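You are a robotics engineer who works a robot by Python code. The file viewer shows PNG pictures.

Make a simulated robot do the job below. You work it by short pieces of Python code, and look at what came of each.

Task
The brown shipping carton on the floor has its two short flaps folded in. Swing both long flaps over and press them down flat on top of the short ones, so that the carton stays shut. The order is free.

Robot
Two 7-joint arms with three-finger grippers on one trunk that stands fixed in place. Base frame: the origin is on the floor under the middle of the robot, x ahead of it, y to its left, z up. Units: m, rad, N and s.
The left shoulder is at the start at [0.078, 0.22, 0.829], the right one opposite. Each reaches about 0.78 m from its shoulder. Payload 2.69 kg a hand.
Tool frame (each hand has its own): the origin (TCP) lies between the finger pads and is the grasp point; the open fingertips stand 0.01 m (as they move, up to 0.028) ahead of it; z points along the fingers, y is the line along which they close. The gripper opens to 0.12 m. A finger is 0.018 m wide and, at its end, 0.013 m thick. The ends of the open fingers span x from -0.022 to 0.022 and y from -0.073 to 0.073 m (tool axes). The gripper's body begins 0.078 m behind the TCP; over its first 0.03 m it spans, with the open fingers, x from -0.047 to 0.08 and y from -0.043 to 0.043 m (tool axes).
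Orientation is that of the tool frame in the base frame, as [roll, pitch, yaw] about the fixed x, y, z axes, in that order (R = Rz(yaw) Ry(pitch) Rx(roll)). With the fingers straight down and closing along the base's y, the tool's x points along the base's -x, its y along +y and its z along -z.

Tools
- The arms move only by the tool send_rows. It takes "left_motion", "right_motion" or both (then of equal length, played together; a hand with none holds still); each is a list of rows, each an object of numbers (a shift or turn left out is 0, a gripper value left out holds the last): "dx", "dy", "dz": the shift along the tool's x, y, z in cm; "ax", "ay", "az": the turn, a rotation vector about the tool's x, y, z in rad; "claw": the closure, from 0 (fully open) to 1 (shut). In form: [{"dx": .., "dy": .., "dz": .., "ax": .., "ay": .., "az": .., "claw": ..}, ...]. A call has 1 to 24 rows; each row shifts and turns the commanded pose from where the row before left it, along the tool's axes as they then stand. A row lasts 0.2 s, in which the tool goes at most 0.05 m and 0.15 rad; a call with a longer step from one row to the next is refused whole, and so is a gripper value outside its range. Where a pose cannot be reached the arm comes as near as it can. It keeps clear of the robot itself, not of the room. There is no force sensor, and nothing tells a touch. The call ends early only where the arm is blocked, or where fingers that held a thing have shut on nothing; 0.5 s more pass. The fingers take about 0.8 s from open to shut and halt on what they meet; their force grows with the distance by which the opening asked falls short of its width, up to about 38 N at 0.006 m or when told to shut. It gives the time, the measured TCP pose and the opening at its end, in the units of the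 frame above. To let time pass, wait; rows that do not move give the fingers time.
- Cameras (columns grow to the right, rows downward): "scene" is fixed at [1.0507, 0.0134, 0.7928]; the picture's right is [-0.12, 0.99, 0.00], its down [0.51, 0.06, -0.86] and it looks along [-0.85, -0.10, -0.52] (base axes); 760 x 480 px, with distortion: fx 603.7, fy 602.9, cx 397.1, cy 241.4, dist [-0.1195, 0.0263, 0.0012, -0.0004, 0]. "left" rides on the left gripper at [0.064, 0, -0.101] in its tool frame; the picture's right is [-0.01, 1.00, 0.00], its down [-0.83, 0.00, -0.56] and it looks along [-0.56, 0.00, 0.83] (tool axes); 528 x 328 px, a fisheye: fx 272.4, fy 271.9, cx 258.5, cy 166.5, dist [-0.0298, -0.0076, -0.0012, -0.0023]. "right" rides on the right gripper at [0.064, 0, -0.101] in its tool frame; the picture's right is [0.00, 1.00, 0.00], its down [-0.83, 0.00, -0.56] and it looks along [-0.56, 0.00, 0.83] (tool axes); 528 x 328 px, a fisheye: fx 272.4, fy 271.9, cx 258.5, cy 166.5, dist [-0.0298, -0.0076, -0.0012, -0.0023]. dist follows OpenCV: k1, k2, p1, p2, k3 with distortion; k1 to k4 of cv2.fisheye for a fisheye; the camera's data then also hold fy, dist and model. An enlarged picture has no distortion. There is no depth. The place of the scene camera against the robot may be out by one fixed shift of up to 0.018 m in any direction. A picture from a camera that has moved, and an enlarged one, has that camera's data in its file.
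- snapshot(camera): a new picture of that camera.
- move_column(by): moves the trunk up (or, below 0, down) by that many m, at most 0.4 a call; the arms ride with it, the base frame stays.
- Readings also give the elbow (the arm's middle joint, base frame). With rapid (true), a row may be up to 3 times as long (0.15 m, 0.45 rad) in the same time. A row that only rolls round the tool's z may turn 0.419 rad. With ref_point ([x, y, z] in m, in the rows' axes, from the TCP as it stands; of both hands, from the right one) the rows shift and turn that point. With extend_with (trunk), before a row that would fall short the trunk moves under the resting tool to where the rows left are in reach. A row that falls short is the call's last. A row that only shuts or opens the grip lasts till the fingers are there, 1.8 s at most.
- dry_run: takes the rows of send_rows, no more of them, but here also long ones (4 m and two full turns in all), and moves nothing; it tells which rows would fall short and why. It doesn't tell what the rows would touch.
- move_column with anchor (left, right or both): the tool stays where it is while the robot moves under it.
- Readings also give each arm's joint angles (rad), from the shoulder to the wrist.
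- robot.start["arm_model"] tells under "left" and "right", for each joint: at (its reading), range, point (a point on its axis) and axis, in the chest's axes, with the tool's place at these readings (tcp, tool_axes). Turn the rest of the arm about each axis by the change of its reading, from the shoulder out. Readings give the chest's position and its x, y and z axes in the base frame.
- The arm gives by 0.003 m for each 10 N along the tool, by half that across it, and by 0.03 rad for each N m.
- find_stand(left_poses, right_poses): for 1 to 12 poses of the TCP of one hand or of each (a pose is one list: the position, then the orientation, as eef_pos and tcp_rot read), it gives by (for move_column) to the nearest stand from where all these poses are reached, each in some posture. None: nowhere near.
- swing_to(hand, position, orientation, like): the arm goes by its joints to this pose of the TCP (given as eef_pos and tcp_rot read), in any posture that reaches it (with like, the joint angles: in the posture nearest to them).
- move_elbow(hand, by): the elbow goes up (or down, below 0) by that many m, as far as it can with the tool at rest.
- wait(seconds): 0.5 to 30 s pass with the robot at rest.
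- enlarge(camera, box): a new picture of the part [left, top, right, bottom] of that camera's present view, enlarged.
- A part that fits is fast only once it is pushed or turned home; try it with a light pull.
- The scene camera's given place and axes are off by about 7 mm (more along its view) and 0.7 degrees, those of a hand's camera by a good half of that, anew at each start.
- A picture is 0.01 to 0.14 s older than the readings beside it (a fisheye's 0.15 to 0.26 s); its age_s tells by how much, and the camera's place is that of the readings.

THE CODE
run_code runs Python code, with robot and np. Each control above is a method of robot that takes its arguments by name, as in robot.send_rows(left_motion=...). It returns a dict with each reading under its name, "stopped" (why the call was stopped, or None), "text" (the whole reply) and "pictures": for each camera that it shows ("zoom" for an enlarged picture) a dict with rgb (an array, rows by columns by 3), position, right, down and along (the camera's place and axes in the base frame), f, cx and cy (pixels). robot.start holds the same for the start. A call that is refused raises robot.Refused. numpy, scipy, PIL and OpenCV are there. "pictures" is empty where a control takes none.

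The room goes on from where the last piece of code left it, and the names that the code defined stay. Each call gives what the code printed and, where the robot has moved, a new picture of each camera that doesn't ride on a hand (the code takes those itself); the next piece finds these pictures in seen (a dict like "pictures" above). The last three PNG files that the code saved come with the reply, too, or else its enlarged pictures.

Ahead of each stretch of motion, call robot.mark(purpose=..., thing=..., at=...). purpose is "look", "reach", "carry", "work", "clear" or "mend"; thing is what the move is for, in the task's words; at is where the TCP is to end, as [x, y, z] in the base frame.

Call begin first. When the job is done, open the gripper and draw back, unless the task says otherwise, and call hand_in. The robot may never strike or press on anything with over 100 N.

Request:
begin()

```text
The code runs in /workdir/runs/start0.
time: 0.0
left_eef_pos: [0.387, 0.1241, 0.5994]
left_tcp_rot: [3.142, 0.0, 3.141]
left_grip_width: 0.12
left_joint angles: [2.96, 0.354, 0.661, 2.121, -1.119, -0.789, 1.246]
left_elbow: [0.2997, 0.3054, 1.0028]
right_eef_pos: [0.4061, -0.1934, 0.5248]
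right_tcp_rot: [-3.14, -0.001, 3.141]
right_grip_width: 0.12
right_joint angles: [2.937, -0.019, 0.082, 2.047, -0.197, -0.248, 0.26]
right_elbow: [0.3154, -0.2102, 0.9965]
trunk travel left (down, up): [-0.197, 0.241]
chest position: [0.0616, -0.0005, 0.8416]
chest axes: [[0.7966, -0.0002, -0.6046], [0.0002, 1.0, 0.0], [0.6046, -0.0001, 0.7966]]
at 0 s; pictures: scene
```

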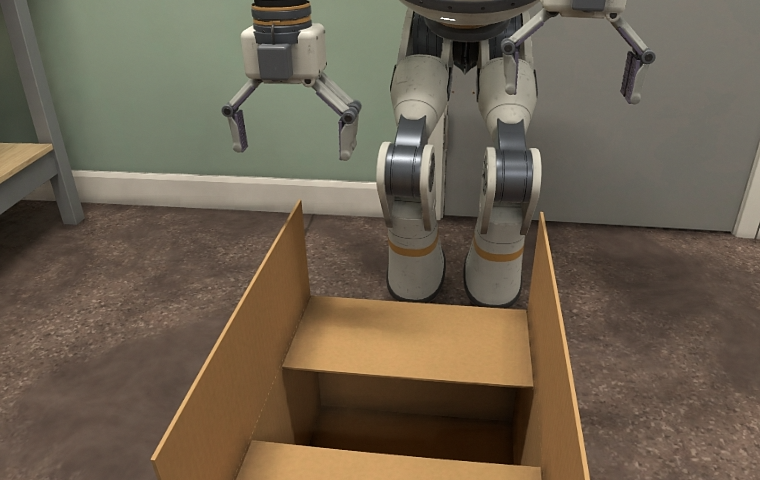

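```python
from PIL import Image
import cv2
print(robot.start.keys())
print(robot.start['arm_model'])
P={}
for c in ['scene','left','right']:
    r=robot.snapshot(camera=c)
    p=r['pictures'][c]; P[c]=p
    print(c,{k:v for k,v in p.items() if k!='rgb'})
    Image.fromarray(p['rgb']).resize((p['rgb'].shape[1]*2,p['rgb'].shape[0]*2),Image.LANCZOS).save(c+'.png')
```

```text
dict_keys(['stopped', 'text', 'time', 'left_eef_pos', 'left_tcp_rot', 'left_grip_width', 'left_joint angles', 'left_elbow', 'right_eef_pos', 'right_tcp_rot', 'right_grip_width', 'right_joint angles', 'right_elbow', 'trunk travel left (down, up)', 'chest position', 'chest axes', 'pictures', 'arm_model'])
{'left': {'at': [2.96008, 0.35483, 0.66148, 2.12005, -1.11928, -0.78889, 1.24582], 'range': [[-1.15192, 2.96706], [-0.40143, 2.56563], [-2.56563, 2.56563], [0.03491, 2.51327], [-2.86234, 2.86234], [-2.00713, 2.00713], [-3.00197, 3.00197]], 'point': [[0.02, 0.1542, 0.0], [0.02, 0.2202, 0.0], [0.0348, 0.2506, 0.0806], [0.0924, 0.3051, 0.2705], [0.1607, 0.2471, 0.2573], [0.2715, 0.1242, 0.1798], [0.3048, 0.1241, 0.136]], 'axis': [[0.0, -1.0, 0.0], [-0.9836, 0.0, 0.1806], [-0.1693, -0.3474, -0.9223], [0.5546, 0.74, -0.3805], [-0.6065, 0.6726, 0.424], [-0.7546, -0.319, -0.5734], [-0.6051, 0.0002, 0.7962]], 'slides': [False, False, False, False, False, False, False], 'tcp': [0.4049, 0.1241, 0.0043], 'tool_axes': [[-0.7962, 0.0003, -0.6051], [0.0004, 1.0, 0.0], [0.6051, -0.0002, -0.7962]]}, 'right': {'at': [2.93809, -0.0199, 0.08133, 2.04692, -0.19792, -0.24731, 0.26075], 'range': [[-1.15192, 2.96706], [-0.40143, 2.56563], [-2.56563, 2.56563], [0.03491, 2.51327], [-2.86234, 2.86234], [-2.00713, 2.00713], [-3.00197, 3.00197]], 'point': [[0.02, -0.1542, 0.0], [0.02, -0.2202, 0.0], [0.0377, -0.2185, 0.0855], [0.1065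, -0.2121, 0.2794], [0.1909, -0.2052, 0.2473], [0.3325, -0.1936, 0.1323], [0.3657, -0.1936, 0.0885]], 'axis': [[0.0, -1.0, 0.0], [0.9794, 0.0, -0.2021], [0.2021, 0.0198, 0.9792], [-0.0835, 0.9965, -0.0029], [0.7747, 0.0631, -0.6292], [0.2052, -0.9662, 0.1558], [0.6046, 0.0, -0.7965]], 'slides': [False, False, False, False, False, False, False], 'tcp': [0.4657, -0.1936, -0.0433], 'tool_axes': [[-0.7965, 0.0002, -0.6046], [0.0002, 1.0, 0.0001], [0.6046, 0.0, -0.7965]]}}
scene {'position': array([1.0507, 0.0134, 0.7928]), 'right': array([-0.116 ,  0.9933,  0.    ]), 'down': array([ 0.5127,  0.0599, -0.8565]), 'along': array([-0.8507, -0.0993, -0.5161]), 'f': 603.7, 'cx': 397.1, 'cy': 241.4, 'fy': 602.9, 'dist': array([-0.1195,  0.0263,  0.0012, -0.0004,  0.    ]), 'model': 'radial', 'age_s': 0.105}
left {'position': array([0.3234, 0.1258, 0.7016]), 'right': array([5.6e-03, 1.0e+00, 8.0e-04]), 'down': array([ 0.8313, -0.005 ,  0.5557]), 'along': array([ 0.5557, -0.0025, -0.8313]), 'f': 272.4, 'cx': 258.5, 'cy': 166.5, 'fy': 271.9, 'dist': array([-0.0298, -0.0076, -0.0012, -0.0023]), 'model': 'fisheye', 'age_s': 0.242}
right {'position': array([ 0.3417, -0.1954,  0.6265]), 'right': array([-0.0049,  1.    , -0.    ]), 'down': array([0.8318, 0.0041, 0.5551]), 'along': array([ 0.5551,  0.0027, -0.8318]), 'f': 272.4, 'cx': 258.5, 'cy': 166.5, 'fy': 271.9, 'dist': array([-0.0298, -0.0076, -0.0012, -0.0023]), 'model': 'fisheye', 'age_s': 0.173}
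at 0 s; pictures: scene.png, left.png, right.png
```

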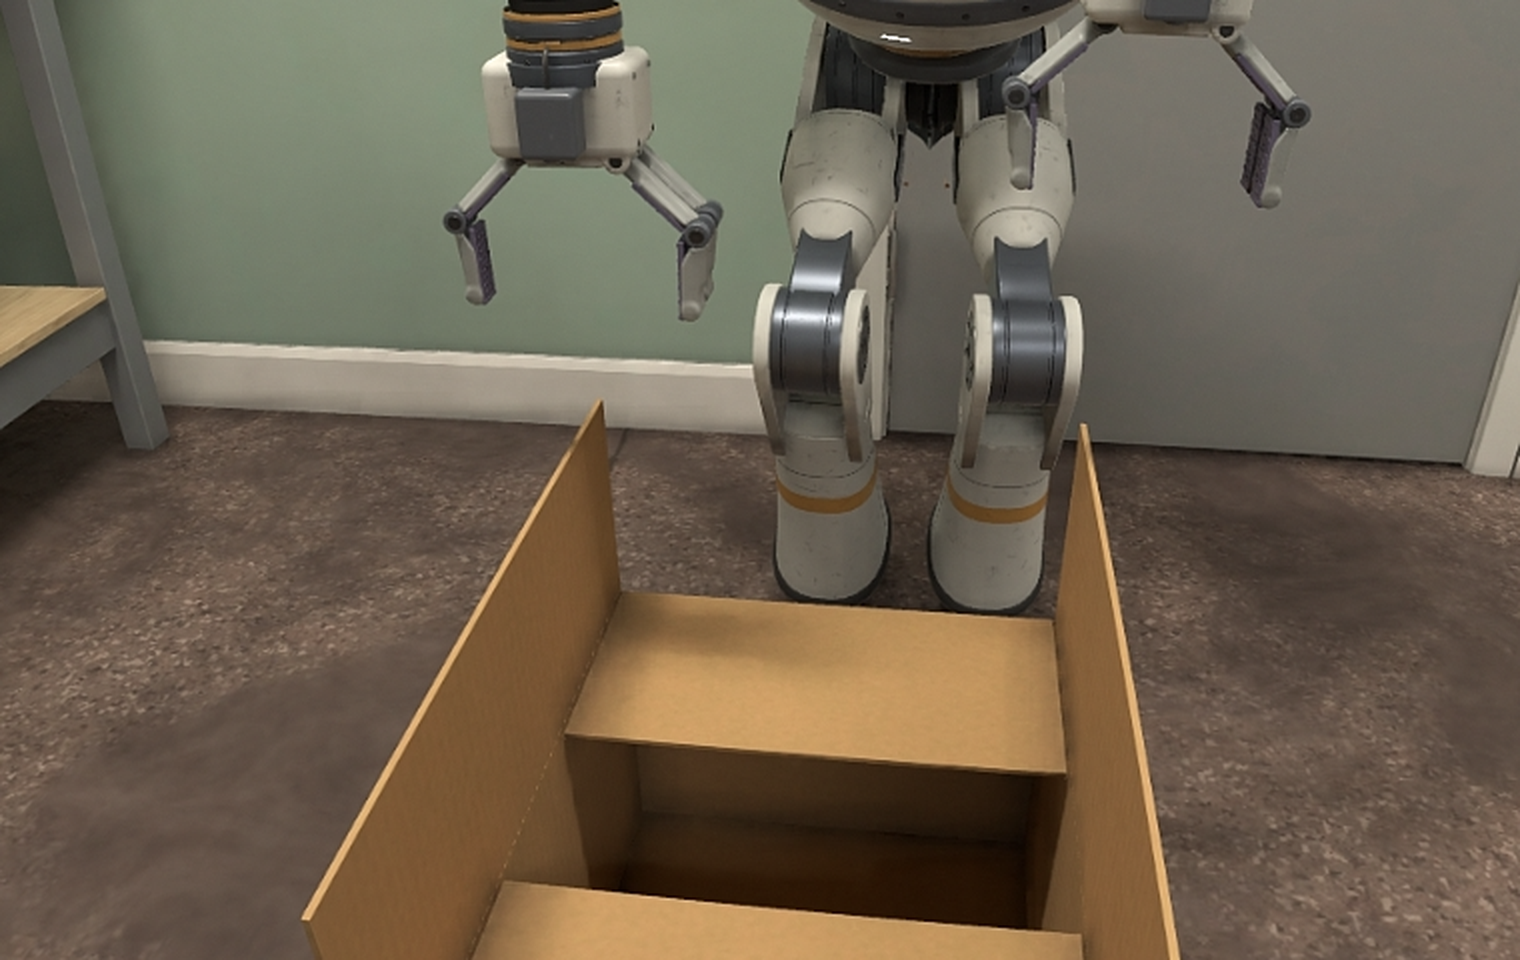

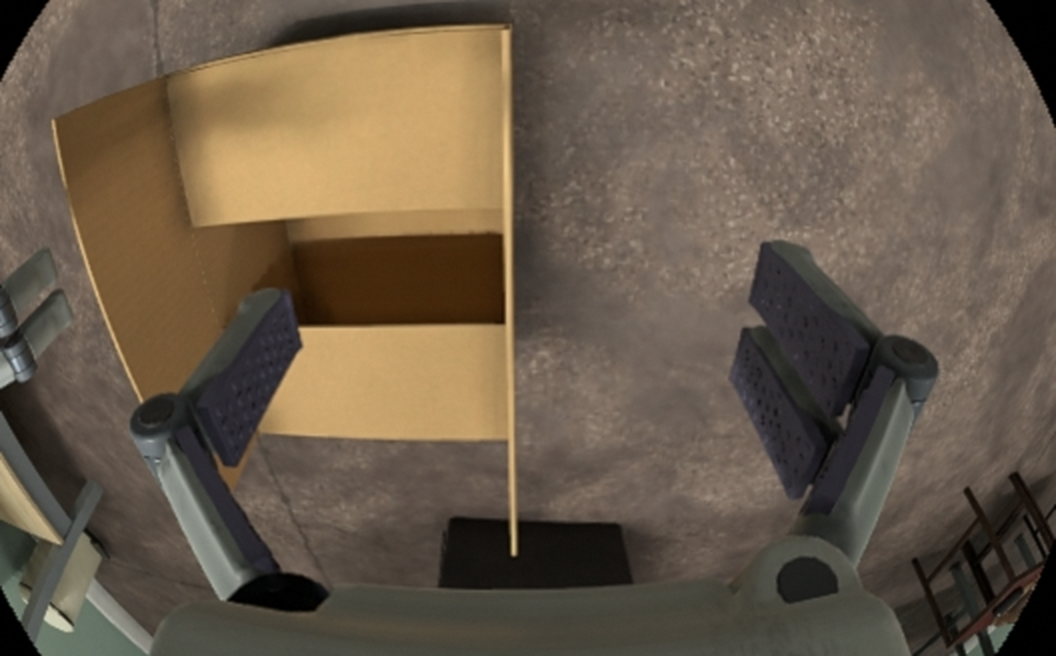

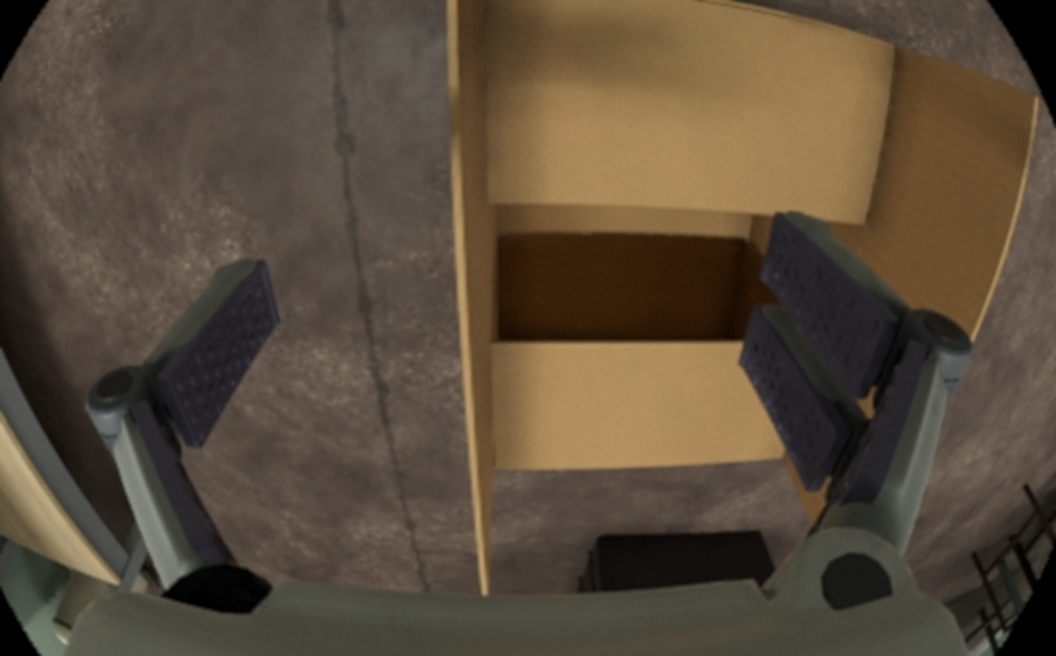

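```python
def ray(p,u,v):
    K=np.array([[p['f'],0,p['cx']],[0,p.get('fy',p['f']),p['cy']],[0,0,1.]])
    pt=np.array([[[u,v]]],float)
    if p.get('model')=='fisheye': n=cv2.fisheye.undistortPoints(pt,K,np.array(p['dist'],float))[0,0]
    elif p.get('model')=='radial': n=cv2.undistortPoints(pt,K,np.array(p['dist'],float))[0,0]
    else: n=np.array([(u-p['cx'])/p['f'],(v-p['cy'])/p['f']])
    d=n[0]*np.array(p['right'])+n[1]*np.array(p['down'])+np.array(p['along'])
    return np.array(p['position']),d/np.linalg.norm(d)
def proj(p,X):
    X=np.atleast_2d(np.array(X,float))-p['position']
    c=np.stack([X@p['right'],X@p['down'],X@p['along']],1)
    K=np.array([[p['f'],0,p['cx']],[0,p.get('fy',p['f']),p['cy']],[0,0,1.]])
    if p.get('model')=='fisheye': return cv2.fisheye.projectPoints(c[None],np.zeros(3),np.zeros(3),K,np.array(p['dist'],float))[0][0]
    return cv2.projectPoints(c,np.zeros(3),np.zeros(3),K,np.array(p.get('dist',np.zeros(5)),float))[0][:,0]
def tri(rs):
    A=np.zeros((3,3));b=np.zeros(3)
    for o,d in rs:
        M=np.eye(3)-np.outer(d,d);A+=M;b+=M@o
    X=np.linalg.solve(A,b)
    return X,[round(float(np.linalg.norm(np.cross(X-o,d))),4) for o,d in rs]
pts={
'Rtop_near':{'scene':(601,401),'left':(54,120)},
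'Rtop_far':{'scene':(308,919),'right':(485,597)},
'Ltop_near':{'scene':(1084,425),'left':(507,27),'right':(1037,98)},
'nearhingeR':{'scene':(622,591),'left':(167,76)},
'nearhingeL':{'scene':(1054,620),'left':(503,28),'right':(895,45)},
'nearfreeR':{'scene':(567,735),'left':(192,226),'right':(489,203)},
'nearfreeL':{'scene':(1066,774),'left':(503,208),'right':(866,223)},
'farfreeR':{'scene':(504,881),'right':(493,342)},
'farfreeL':{'scene':(1081,934),'left':(505,324)},
'farhingeR':{'left':(260,432),'right':(495,469)},
'farhingeL':{'left':(508,440),'right':(785,458)},
}
np.set_printoptions(precision=4,suppress=True)
G={}
for k,v in pts.items():
    G[k],e=tri([ray(P[c],(u+.5)/2-.5,(w+.5)/2-.5) for c,(u,w) in v.items()])
    print(k,G[k],e)
robot.enlarge(camera='scene',box=[240,180,400,400])
robot.enlarge(camera='scene',box=[460,190,620,410])
robot.enlarge(camera='scene',box=[200,0,400,180])
```

```text
Rtop_near [ 0.332  -0.2042  0.4128] [0.0011, 0.0011]
Rtop_far [ 0.7629 -0.2196  0.3992] [0.0016, 0.0016]
Ltop_near [0.3225 0.1212 0.4073] [0.0043, 0.0067, 0.0069]
nearhingeR [ 0.3325 -0.2016  0.2521] [0.0007, 0.0007]
nearhingeL [0.3235 0.1163 0.2433] [0.0068, 0.0098, 0.0101]
nearfreeR [ 0.4857 -0.209   0.2452] [0.0059, 0.0074, 0.0087]
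nearfreeL [0.4858 0.1149 0.2461] [0.0051, 0.0078, 0.008]
farfreeR [ 0.6057 -0.2116  0.2422] [0.0037, 0.0037]
farfreeL [0.6129 0.1155 0.2525] [0.0033, 0.0033]
farhingeR [ 0.7917 -0.2183  0.2271] [0.0039, 0.0039]
farhingeL [0.7711 0.113  0.247 ] [0.0048, 0.0048]
at 0 s; pictures: 005_zoom.png, 006_zoom.png, 007_zoom.png
```

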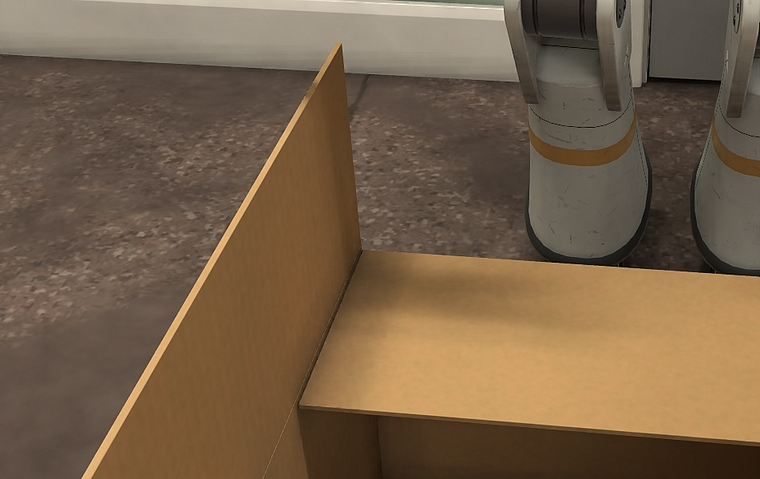

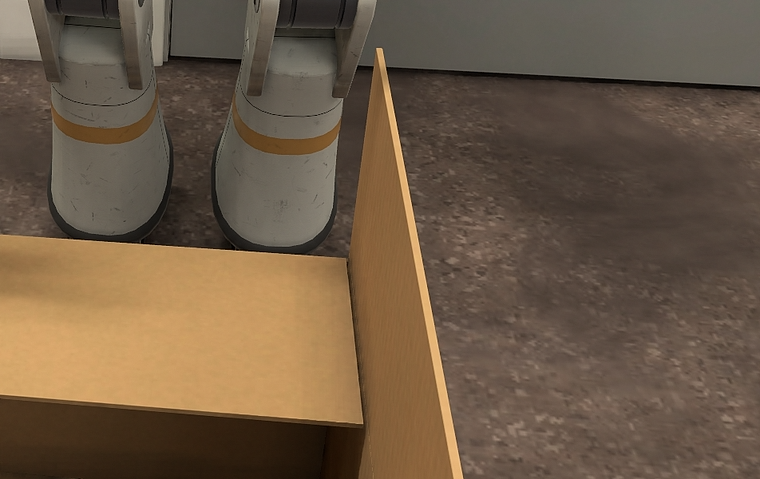

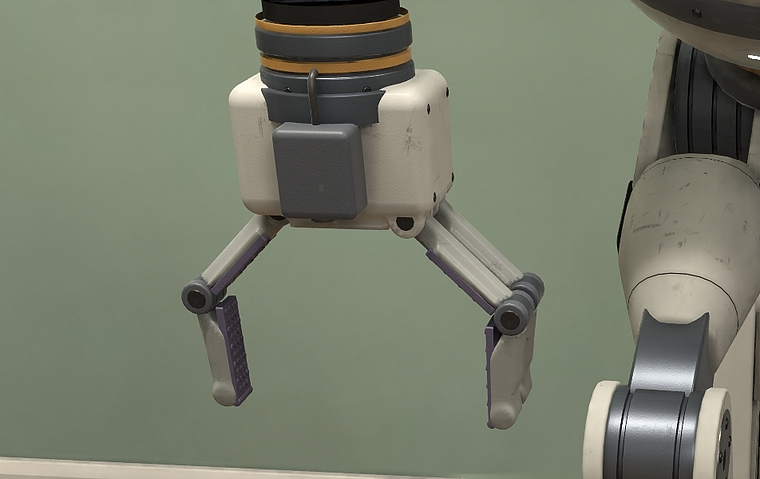

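```python
from scipy.optimize import least_squares
from scipy.spatial.transform import Rotation as Ro, Slerp
def model(q):
    cx,cy,yaw,Lx,W,H,F,aR,aL,S=q
    m={'Rtop_near':(-Lx/2,-W/2-F*np.sin(aR),H+F*np.cos(aR)),'Rtop_far':(Lx/2,-W/2-F*np.sin(aR),H+F*np.cos(aR)),
       'Ltop_near':(-Lx/2,W/2+F*np.sin(aL),H+F*np.cos(aL)),'Ltop_far':(Lx/2,W/2+F*np.sin(aL),H+F*np.cos(aL))}
    for s,n in((-1,'R'),(1,'L')):
        y=s*(W/2-.003)
        m['nearhinge'+n]=(-Lx/2,y,H);m['farhinge'+n]=(Lx/2,y,H);m['nearfree'+n]=(-Lx/2+S,y,H);m['farfree'+n]=(Lx/2-S,y,H)
    R=Ro.from_euler('z',yaw)
    return {k:R.apply(v)+[cx,cy,0] for k,v in m.items()}
def adj(p,d):
    p=dict(p);R=Ro.from_rotvec(d[3:]);p['position']=p['position']+d[:3]
    for k in('right','down','along'):p[k]=R.apply(np.array(p[k]))
    return p
pts2={k:dict(v) for k,v in pts.items()};del pts2['Rtop_far']['right'];pts2['Ltop_far']={'left':(514,555)};del pts2['nearhingeL']['left']
cams=['scene','left','right']
def res(x):
    m=model(x[:10]);r=[]
    for i,c in enumerate(cams):
        d=x[10+6*i:16+6*i];p=adj(P[c],d)
        r+=list(d[:3]/(.01 if i==0 else .003))+list(d[3:]/(.009 if i==0 else .005))
        for k,v in pts2.items():
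            if c in v:r+=list((proj(p,m[k])[0]-((np.array(v[c])+.5)/2-.5))/1.0)
    return np.array(r)
s=least_squares(res,np.r_[.55,-.047,0,.44,.325,.248,.16,0,0,.16,np.zeros(18)])
print(s.x[:10],s.cost);print(s.x[10:].reshape(3,6));print(np.sqrt(np.diag(np.linalg.inv(s.jac.T@s.jac)))[:10])
Q=s.x[:10];DC={c:s.x[10+6*i:16+6*i] for i,c in enumerate(cams)}
for k,v in model(Q).items():print(k,v)
```

```text
[ 0.5485 -0.0516 -0.0007  0.451   0.3315  0.2424  0.1632  0.0019  0.02
  0.1631] 13.690916257430283
[[ 0.0045 -0.0011 -0.0067 -0.0089  0.0049  0.005 ]
 [-0.005  -0.0015  0.0023 -0.0015  0.0066 -0.0016]
 [ 0.0046  0.0016 -0.0017  0.0006 -0.0022 -0.0041]]
[0.0031 0.0026 0.0037 0.0048 0.0035 0.0053 0.0021 0.0079 0.007  0.0019]
Rtop_near [ 0.3229 -0.2175  0.4056]
Rtop_far [ 0.7739 -0.2178  0.4056]
Ltop_near [0.3231 0.1176 0.4055]
Ltop_far [0.7742 0.1173 0.4055]
nearhingeR [ 0.3229 -0.2142  0.2424]
farhingeR [ 0.7739 -0.2145  0.2424]
nearfreeR [ 0.486  -0.2143  0.2424]
farfreeR [ 0.6108 -0.2144  0.2424]
nearhingeL [0.3231 0.1113 0.2424]
farhingeL [0.7742 0.111  0.2424]
nearfreeL [0.4862 0.1112 0.2424]
farfreeL [0.6111 0.1111 0.2424]
at 0 s; pictures: none, as the robot has not moved
```

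```python
YH={'left':0.114,'right':-0.217};ZH=0.246;SG={'left':1,'right':-1};TIP=0.019
R0=Ro.from_euler('xyz',[np.pi,0,np.pi])
def ori(h,fw,inw):
    return Ro.from_euler('x',-SG[h]*np.radians(inw))*Ro.from_euler('y',-np.radians(fw))*R0
def arc(h,a,r,x,fw,inw,off=0.012):
    a=np.radians(a);s=SG[h]
    u=np.array([0,-s*np.sin(a),np.cos(a)]);n=np.array([0,s*np.cos(a),np.sin(a)])
    R=ori(h,fw,inw)
    return np.array([x,YH[h],ZH])+r*u+off*n-R.apply([0,0,TIP]),R
def pl(p):return list(map(float,p[0]))+list(map(float,p[1].as_euler('xyz')))
print(ori('left',20,20).apply([0,0,1]))
for x in(.47,.5,.53,.55):
  for fw in(10,20,30):
    ps={h:[pl(arc(h,a,.115,x,fw,20)) for a in(-15,20,45,70,93)] for h in SG}
    r=robot.find_stand(left_poses=ps['left'],right_poses=ps['right'])
    print(x,fw,r['text'][:300])
```

```text
[ 0.342  -0.3214 -0.883 ]
0.47 10 by: -0.1
0.47 20 by: -0.1
0.47 30 by: -0.1
0.5 10 by: -0.1
0.5 20 by: -0.1
0.5 30 by: -0.1
0.53 10 by: -0.1
0.53 20 by: -0.1
0.53 30 by: -0.1
0.55 10 by: -0.1
0.55 20 by: -0.1
0.55 30 by: -0.1
at 0 s; pictures: scene
```

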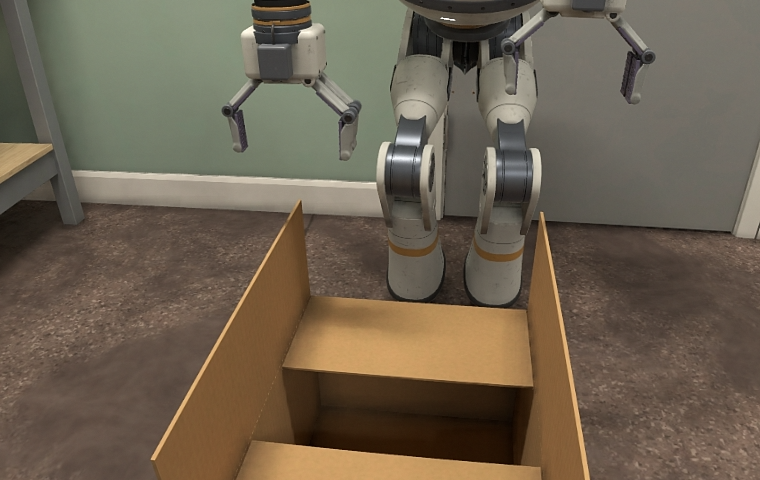

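```python
ST=robot.start
def cur(st,h):return np.array(st[h+'_eef_pos'],float),Ro.from_euler('xyz',st[h+'_tcp_rot'])
def rows(p0,ps,claw=None):
    out=[];p,R=p0
    for i,(q,S) in enumerate(ps):
        d=R.inv().apply(q-p)*100;a=(R.inv()*S).as_rotvec()
        r=dict(zip(['dx','dy','dz','ax','ay','az'],map(float,np.r_[d,a])))
        if claw is not None:r['claw']=float(claw if np.isscalar(claw) else claw[i])
        out.append(r);p,R=q,S
    return out
for x,fw in((.47,30),(.54,25)):
    ps={h:[arc(h,a,.115,x,fw,20) for a in(-15,0,20,45,60,70,80,93)] for h in SG}
    r=robot.dry_run(left_motion=rows(cur(ST,'left'),ps['left']),right_motion=rows(cur(ST,'right'),ps['right']))
    print(r['text'])
```

```text
left hand would fall short: row 4, 5, 6, 7, 8 (row 4: joint 5 at its end (1 is at the shoulder); short by 0.021 m and 0.0 rad; another posture of the arm reaches the last pose; with extend_with the robot looks for a place from which the rows are in reach)
every row is in reach
at 0 s; pictures: scene
```

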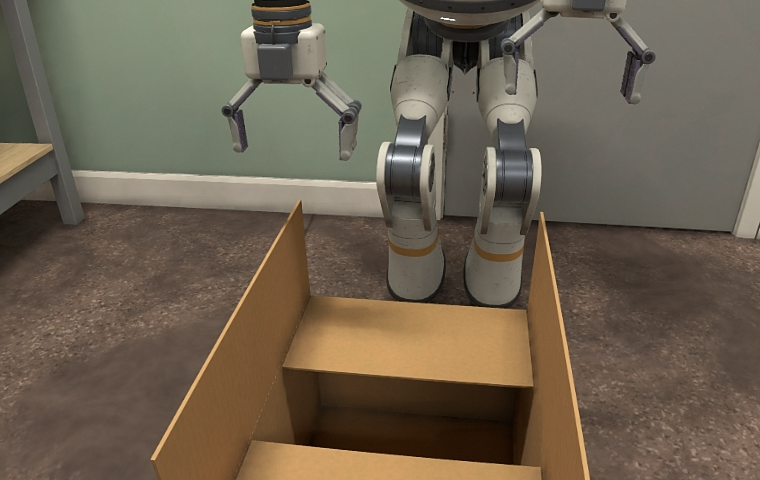

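```python
for x in(.46,.5,.54):
  for fw in(0,10,20,30):
    o=[]
    for inw in(10,20,30):
      ps={h:[arc(h,a,.115,x,fw,inw) for a in(-15,0,20,45,60,70,80,90,97,105)] for h in SG}
      t=robot.dry_run(left_motion=rows(cur(ST,'left'),ps['left']),right_motion=rows(cur(ST,'right'),ps['right']))['text']
      o.append('ok' if t.startswith('every') else t.replace('hand would fall short: ','')[:70])
    print(x,fw,o)
```

```text
0.46 0 ['ok', 'ok', 'ok']
0.46 10 ['ok', 'ok', 'ok']
0.46 20 ['ok', 'ok', 'ok']
0.46 30 ['ok', 'left row 4, 5, 6, 7, 8, 9, 10 (row 4: joint 5 at its end (1 is at the ', 'ok']
0.5 0 ['left row 8, 9, 10 (row 8: the arm is stretched; short by 0.006 m and 0', 'left row 9, 10 (row 9: the arm is stretched; short by 0.012 m and 0.0 ', 'left row 8, 9, 10 (row 8: the arm is stretched; short by 0.004 m and 0']
0.5 10 ['ok', 'ok', 'ok']
0.5 20 ['ok', 'ok', 'ok']
0.5 30 ['ok', 'left row 7, 8, 9, 10 (row 7: joint 5 at its end (1 is at the shoulder)', 'ok']
0.54 0 ['left row 6, 7, 8, 9, 10 (row 6: the arm is stretched; short by 0.019 m', 'left row 6, 7, 8, 9, 10 (row 6: the arm is stretched; short by 0.01 m ', 'left row 6, 7, 8, 9, 10 (row 6: the arm is stretched; short by 0.015 m']
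0.54 10 ['left row 8, 9, 10 (row 8: the arm is stretched; short by 0.009 m and 0', 'left row 9, 10 (row 9: the arm is stretched; short by 0.014 m and 0.0 ', 'left row 8, 9, 10 (row 8: the arm is stretched; short by 0.005 m and 0']
0.54 20 ['left row 10 (row 10: the arm is stretched; short by 0.005 m and 0.0 ra', 'ok', 'left row 10 (row 10: the arm is stretched; short by 0.004 m and 0.0 ra']
0.54 30 ['ok', 'ok', 'ok']
at 0 s; pictures: scene
```

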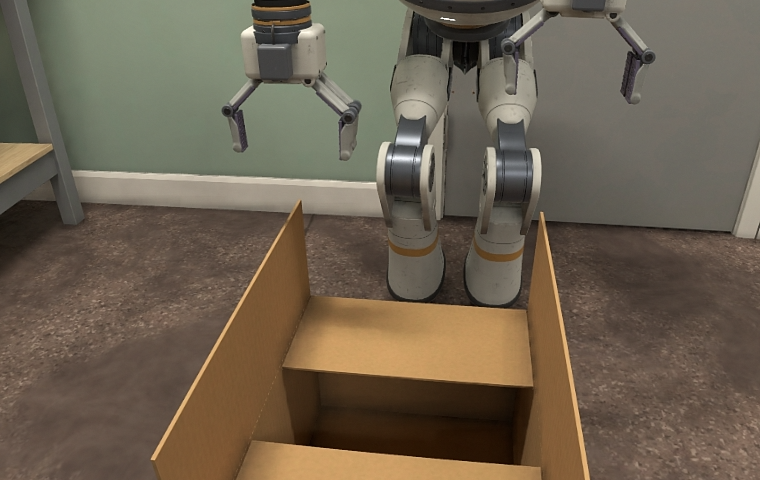

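```python
X=.50;FW=12;INW=22;RR=.115
def bez(p0,p1,c1,c2,n):
    sl=Slerp([0,1],Ro.concatenate([p0[1],p1[1]]));out=[]
    for i in range(1,n+1):
        t=i/n;t=.4*t+.6*(3*t*t-2*t**3)
        out.append(((1-t)**3*p0[0]+3*(1-t)**2*t*(p0[0]+c1)+3*(1-t)*t*t*(p1[0]+c2)+t**3*p1[0],sl(t)))
    return out
app={}
for h in SG:
    s=SG[h];e=arc(h,0,.12,X,FW,INW,off=.035)
    app[h]=bez(cur(ST,h),e,np.array([.04,s*.04,-.04 if h=='left' else 0]),np.array([-.015,s*.025,.08]),11)
    print(h,np.array([p[0] for p in app[h]]))
fold={h:[arc(h,a,RR,X,FW,INW) for a in(2,11,20,29,38,47,56,65,73,80,85,90,93)] for h in SG}
t=robot.dry_run(**{h+'_motion':rows(cur(ST,h),app[h]+fold[h],1) for h in SG})['text'];print(t)
if t.startswith('every'):
    robot.mark(purpose='reach',thing='long flaps of the carton',at=list(map(float,app['right'][-1][0])))
    ST=robot.send_rows(**{h+'_motion':rows(cur(ST,h),app[h],1) for h in SG});print(ST['text'])
    CMD={h:app[h][-1] for h in SG}
    def shots():
        for c in ['scene','left','right']:
            p=robot.snapshot(camera=c)['pictures'][c];P[c]=p
            Image.fromarray(p['rgb']).resize((p['rgb'].shape[1]*2,p['rgb'].shape[0]*2),Image.LANCZOS).save(c+'.png')
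    P0=dict(P);shots()
```

```text
left [[0.3931 0.13   0.5929]
 [0.4026 0.138  0.5819]
 [0.4147 0.1468 0.5659]
 [0.4287 0.1552 0.5449]
 [0.4436 0.1619 0.5199]
 [0.458  0.1662 0.4923]
 [0.4708 0.1677 0.4641]
 [0.4812 0.1666 0.4373]
 [0.4887 0.1634 0.4139]
 [0.4935 0.1594 0.3954]
 [0.496  0.156  0.3832]]
right [[ 0.4121 -0.1995  0.5243]
 [ 0.4208 -0.2087  0.522 ]
 [ 0.4315 -0.2203  0.5164]
 [ 0.4431 -0.2329  0.5067]
 [ 0.4548 -0.2451  0.4926]
 [ 0.4658 -0.2553  0.4746]
 [ 0.4756 -0.2623  0.4541]
 [ 0.4835 -0.2654  0.4326]
 [ 0.4895 -0.265   0.4123]
 [ 0.4936 -0.2622  0.3952]
 [ 0.496  -0.259   0.3832]]
every row is in reach
time: 3.5
left_eef_pos: [0.4971, 0.1563, 0.3835]
left_tcp_rot: [-2.745, 0.194, -3.062]
left_grip_width: 0.0002
left_joint angles: [2.157, 0.572, 0.724, 1.513, -1.443, -0.255, 0.883]
left_elbow: [0.3327, 0.3632, 0.7923]
right_eef_pos: [0.4955, -0.2584, 0.3836]
right_tcp_rot: [2.747, 0.191, 3.062]
right_grip_width: 0.0001
right_joint angles: [2.241, 0.686, 0.508, 1.417, -0.358, -0.26, -0.267]
right_elbow: [0.313, -0.3943, 0.8098]
left joints allow a turn about the tool's z of: [3.84, -4.538]
right joints allow a turn about the tool's z of: [4.363, -3.316]
trunk travel left (down, up): [-0.197, 0.241]
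chest position: [0.0617, -0.0005, 0.8411]
chest axes: [[0.7962, 0.0, -0.605], [0.0, 1.0, 0.0], [0.605, 0.0, 0.7962]]
at 4 s; pictures: scene, scene.png, left.png, right.png
```

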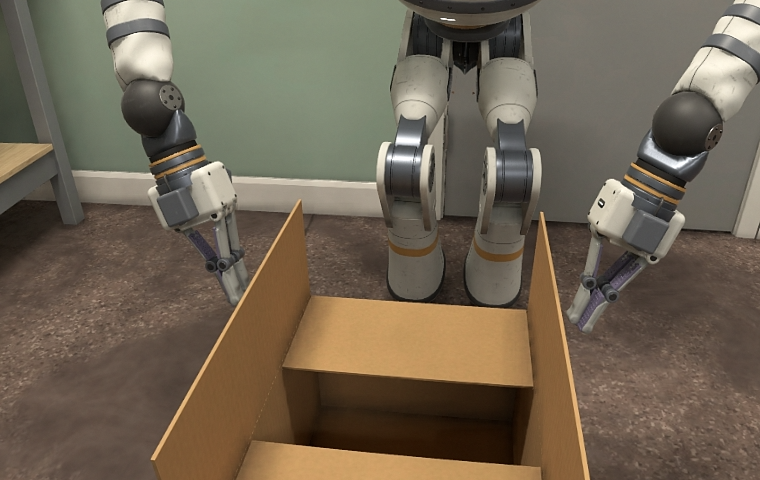

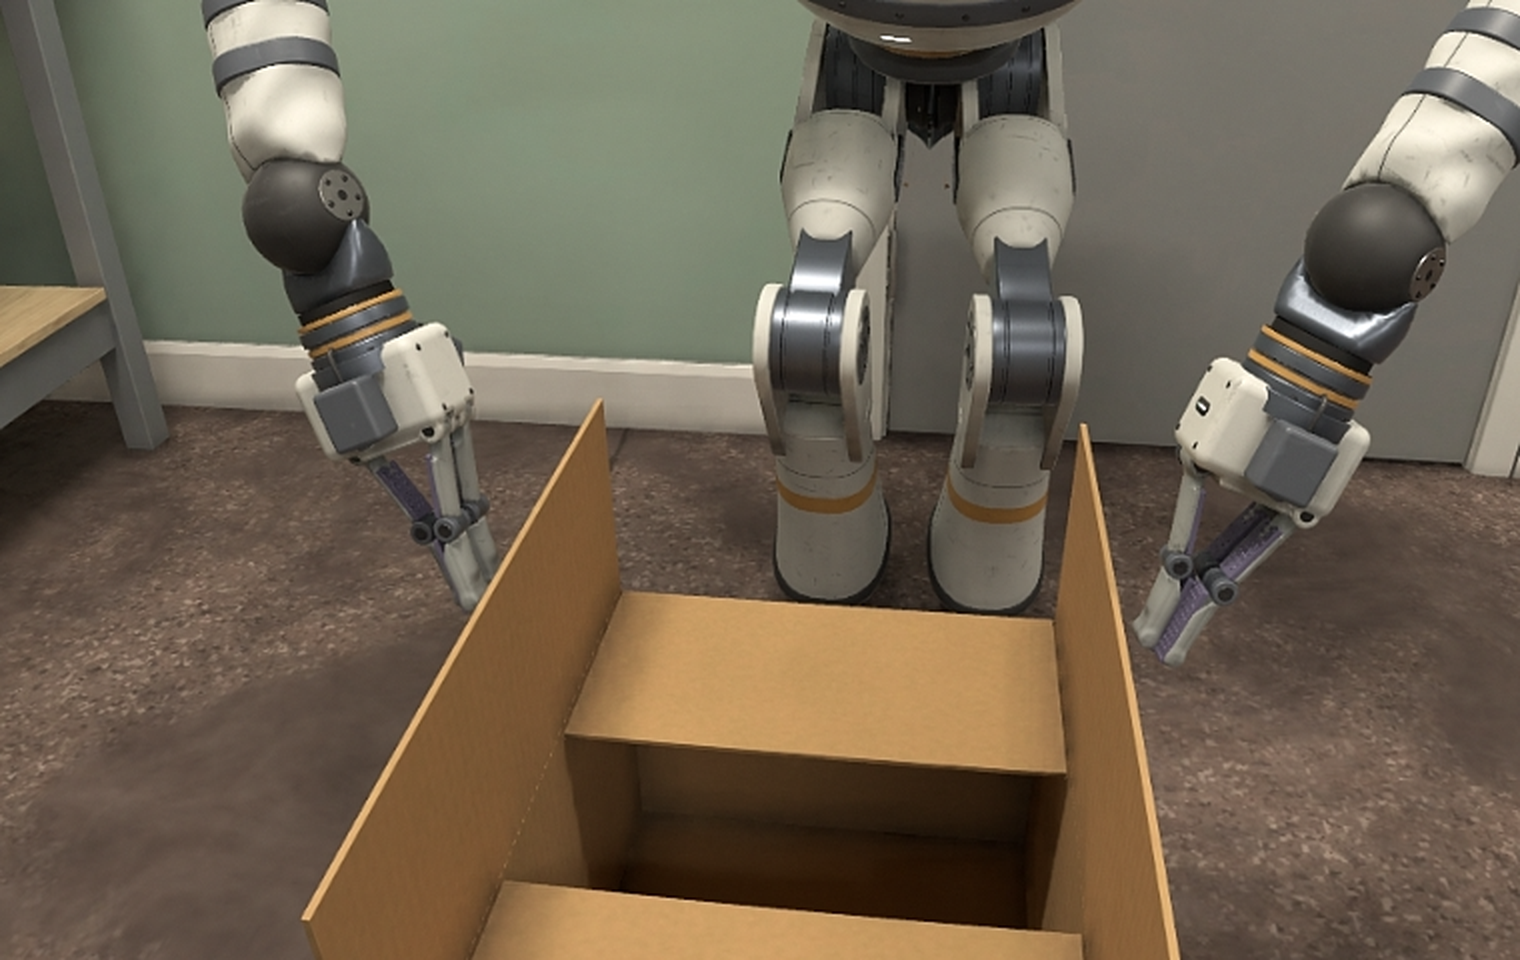

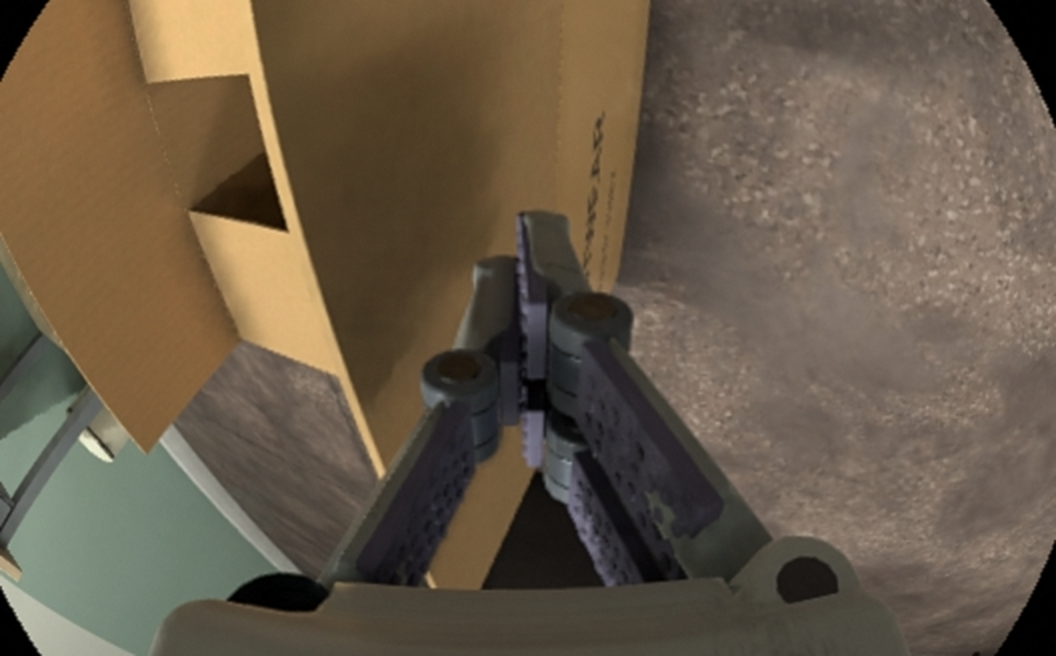

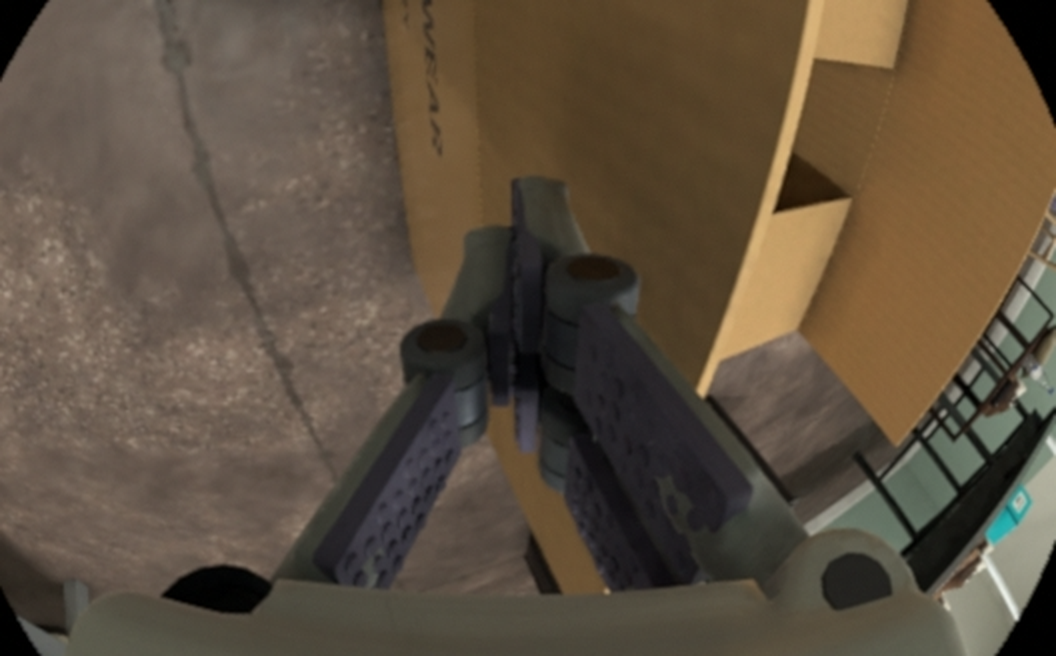

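```python
P1=dict(P)
obs=[(P0,c,k,uv) for k,v in pts2.items() for c,uv in v.items()]
obs+=[(P1,'left','nearfreeR',(148,82)),(P1,'left','farfreeR',(190,212)),(P1,'left','farhingeR',(240,339)),(P1,'left','Rtop_far',(146,453)),
      (P1,'right','nearfreeL',(893,67)),(P1,'right','farfreeL',(851,198)),(P1,'right','farhingeL',(798,330)),(P1,'right','Ltop_far',(898,445))]
def res(x):
    m=model(x[:10]);r=[]
    for i,c in enumerate(cams):
        d=x[10+6*i:16+6*i]
        r+=list(d[:3]/(.01 if i==0 else .003))+list(d[3:]/(.009 if i==0 else .005))
    for PP,c,k,uv in obs:
        i=cams.index(c);r+=list(proj(adj(PP[c],x[10+6*i:16+6*i]),m[k])[0]-((np.array(uv)+.5)/2-.5))
    return np.array(r)
s_=least_squares(res,np.r_[Q,np.zeros(18)]);print(s_.x[:10],s_.cost,np.sqrt(np.diag(np.linalg.inv(s_.jac.T@s_.jac)))[:10])
Q=s_.x[:10];DC={c:s_.x[10+6*i:16+6*i] for i,c in enumerate(cams)}
fold={h:[arc(h,a,RR,X,FW,INW) for a in(-5,3,12,21,30,39,48,57,65,72,78)] for h in SG}
mv={h+'_motion':rows(CMD[h],fold[h]) for h in SG}
t=robot.dry_run(**mv)['text'];print(t)
if t.startswith('every'):
    robot.mark(purpose='work',thing='long flaps of the carton',at=list(map(float,fold['right'][-1][0])))
    ST=robot.send_rows(**mv);print(ST['text'])
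    CMD={h:fold[h][-1] for h in SG};print({h:CMD[h][0] for h in SG});shots()
```

```text
[ 0.5501 -0.0514 -0.0013  0.4529  0.3315  0.2424  0.163   0.0012  0.0187
  0.1635] 20.84332780530692 [0.0024 0.0025 0.0036 0.002  0.0018 0.0029 0.0011 0.0073 0.0066 0.0009]
every row is in reach
time: 6.9
left_eef_pos: [0.497, 0.0097, 0.2983]
left_tcp_rot: [-2.745, 0.194, -3.062]
left_grip_width: 0.0002
left_joint angles: [1.852, 0.093, 0.777, 1.031, -1.51, -0.246, 1.112]
left_elbow: [0.344, 0.2285, 0.7028]
right_eef_pos: [0.496, -0.1136, 0.2978]
right_tcp_rot: [2.747, 0.191, 3.062]
right_grip_width: 0.0001
right_joint angles: [1.97, 0.248, 0.532, 1.164, -0.251, -0.084, -0.098]
right_elbow: [0.3487, -0.2788, 0.7377]
left joints allow a turn about the tool's z of: [4.014, -4.014]
right joints allow a turn about the tool's z of: [4.363, -3.665]
trunk travel left (down, up): [-0.197, 0.241]
chest position: [0.0617, -0.0005, 0.8413]
chest axes: [[0.7964, 0.0, -0.6048], [0.0, 1.0, 0.0], [0.6048, 0.0, 0.7964]]
{'left': array([0.496 , 0.011 , 0.2989]), 'right': array([ 0.496 , -0.114 ,  0.2989])}
at 7 s; pictures: scene, scene.png, left.png, right.png
```

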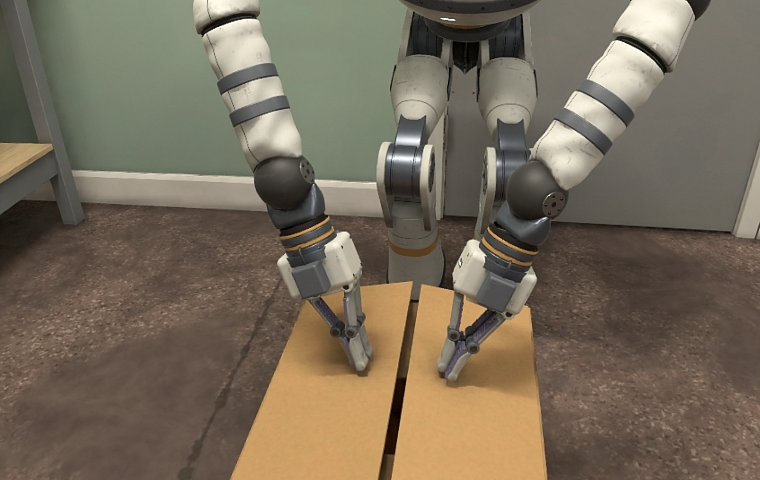

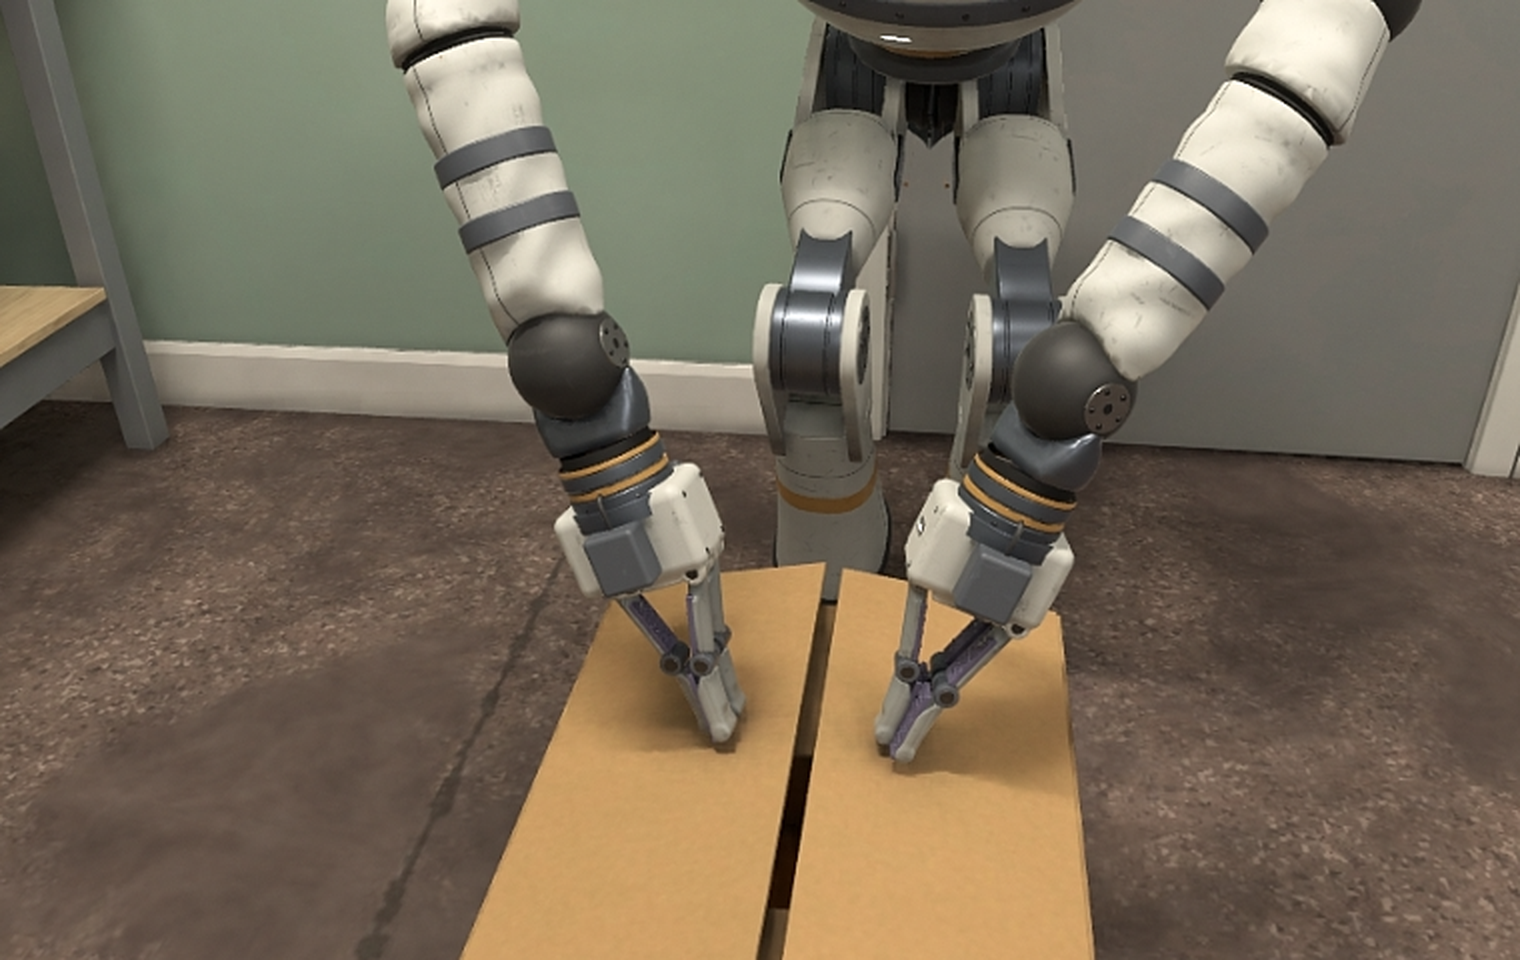

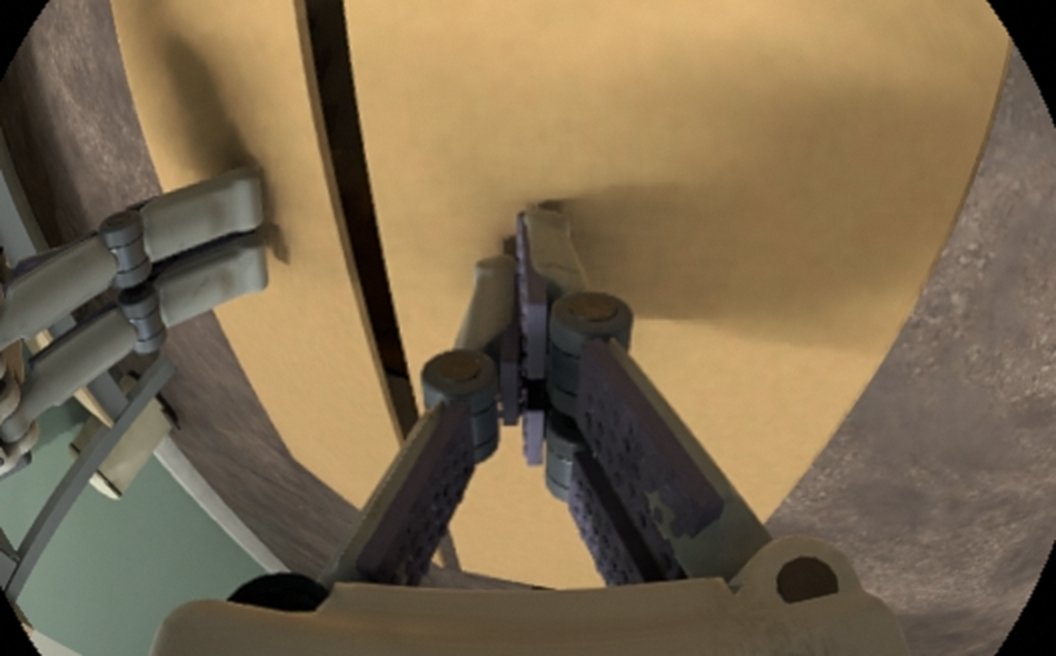

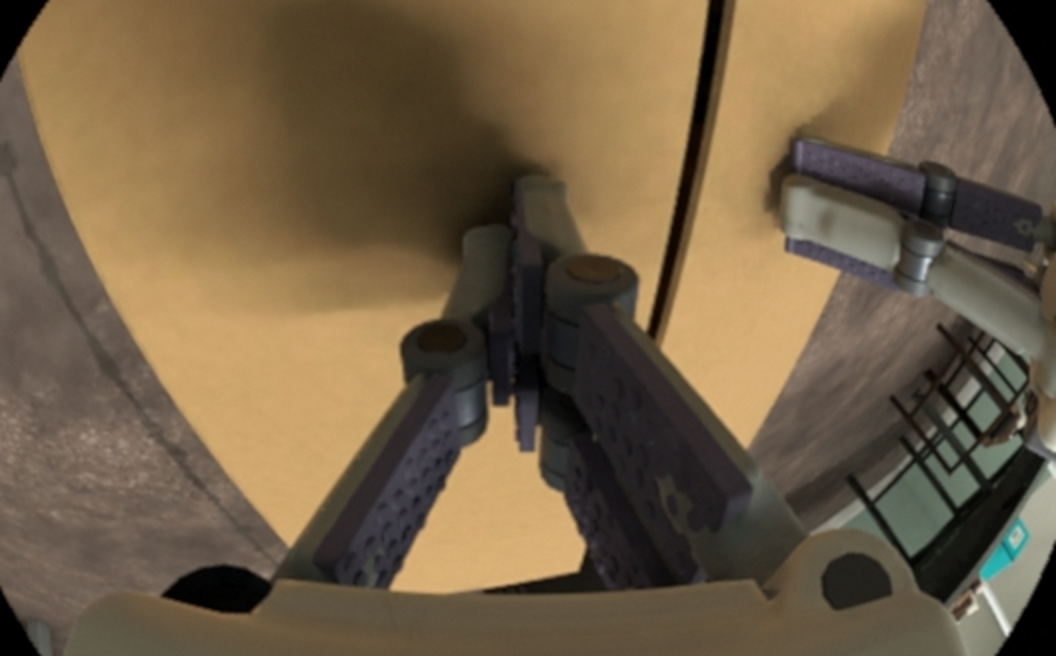

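```python
def onx(p,u,v,x):
    o,d=ray(p,u,v);return o+d*(x-o[0])/d[0]
SC=adj(P['scene'],DC['scene']);XN=Q[0]-Q[3]/2
for n,uv in dict(R=(826,562),L=(842,569),hR=(622,591),hL=(1054,620),mid=(835,605),Lh=(1057,613)).items():print(n,onx(SC,*((np.array(uv)+.5)/2-.5),XN))
z=robot.enlarge(camera='scene',box=[350,260,480,342]);z=robot.enlarge(camera='scene',box=[470,280,600,362])
z=robot.enlarge(camera='scene',box=[335,320,485,415])
```

```text
R [ 0.3237 -0.0576  0.281 ]
L [ 0.3237 -0.0457  0.2756]
hR [ 0.3237 -0.2153  0.242 ]
hL [0.3237 0.1134 0.2411]
mid [ 0.3237 -0.0505  0.2422]
Lh [0.3237 0.1149 0.2477]
at 7 s; pictures: 073_zoom.png, 074_zoom.png, 075_zoom.png
```

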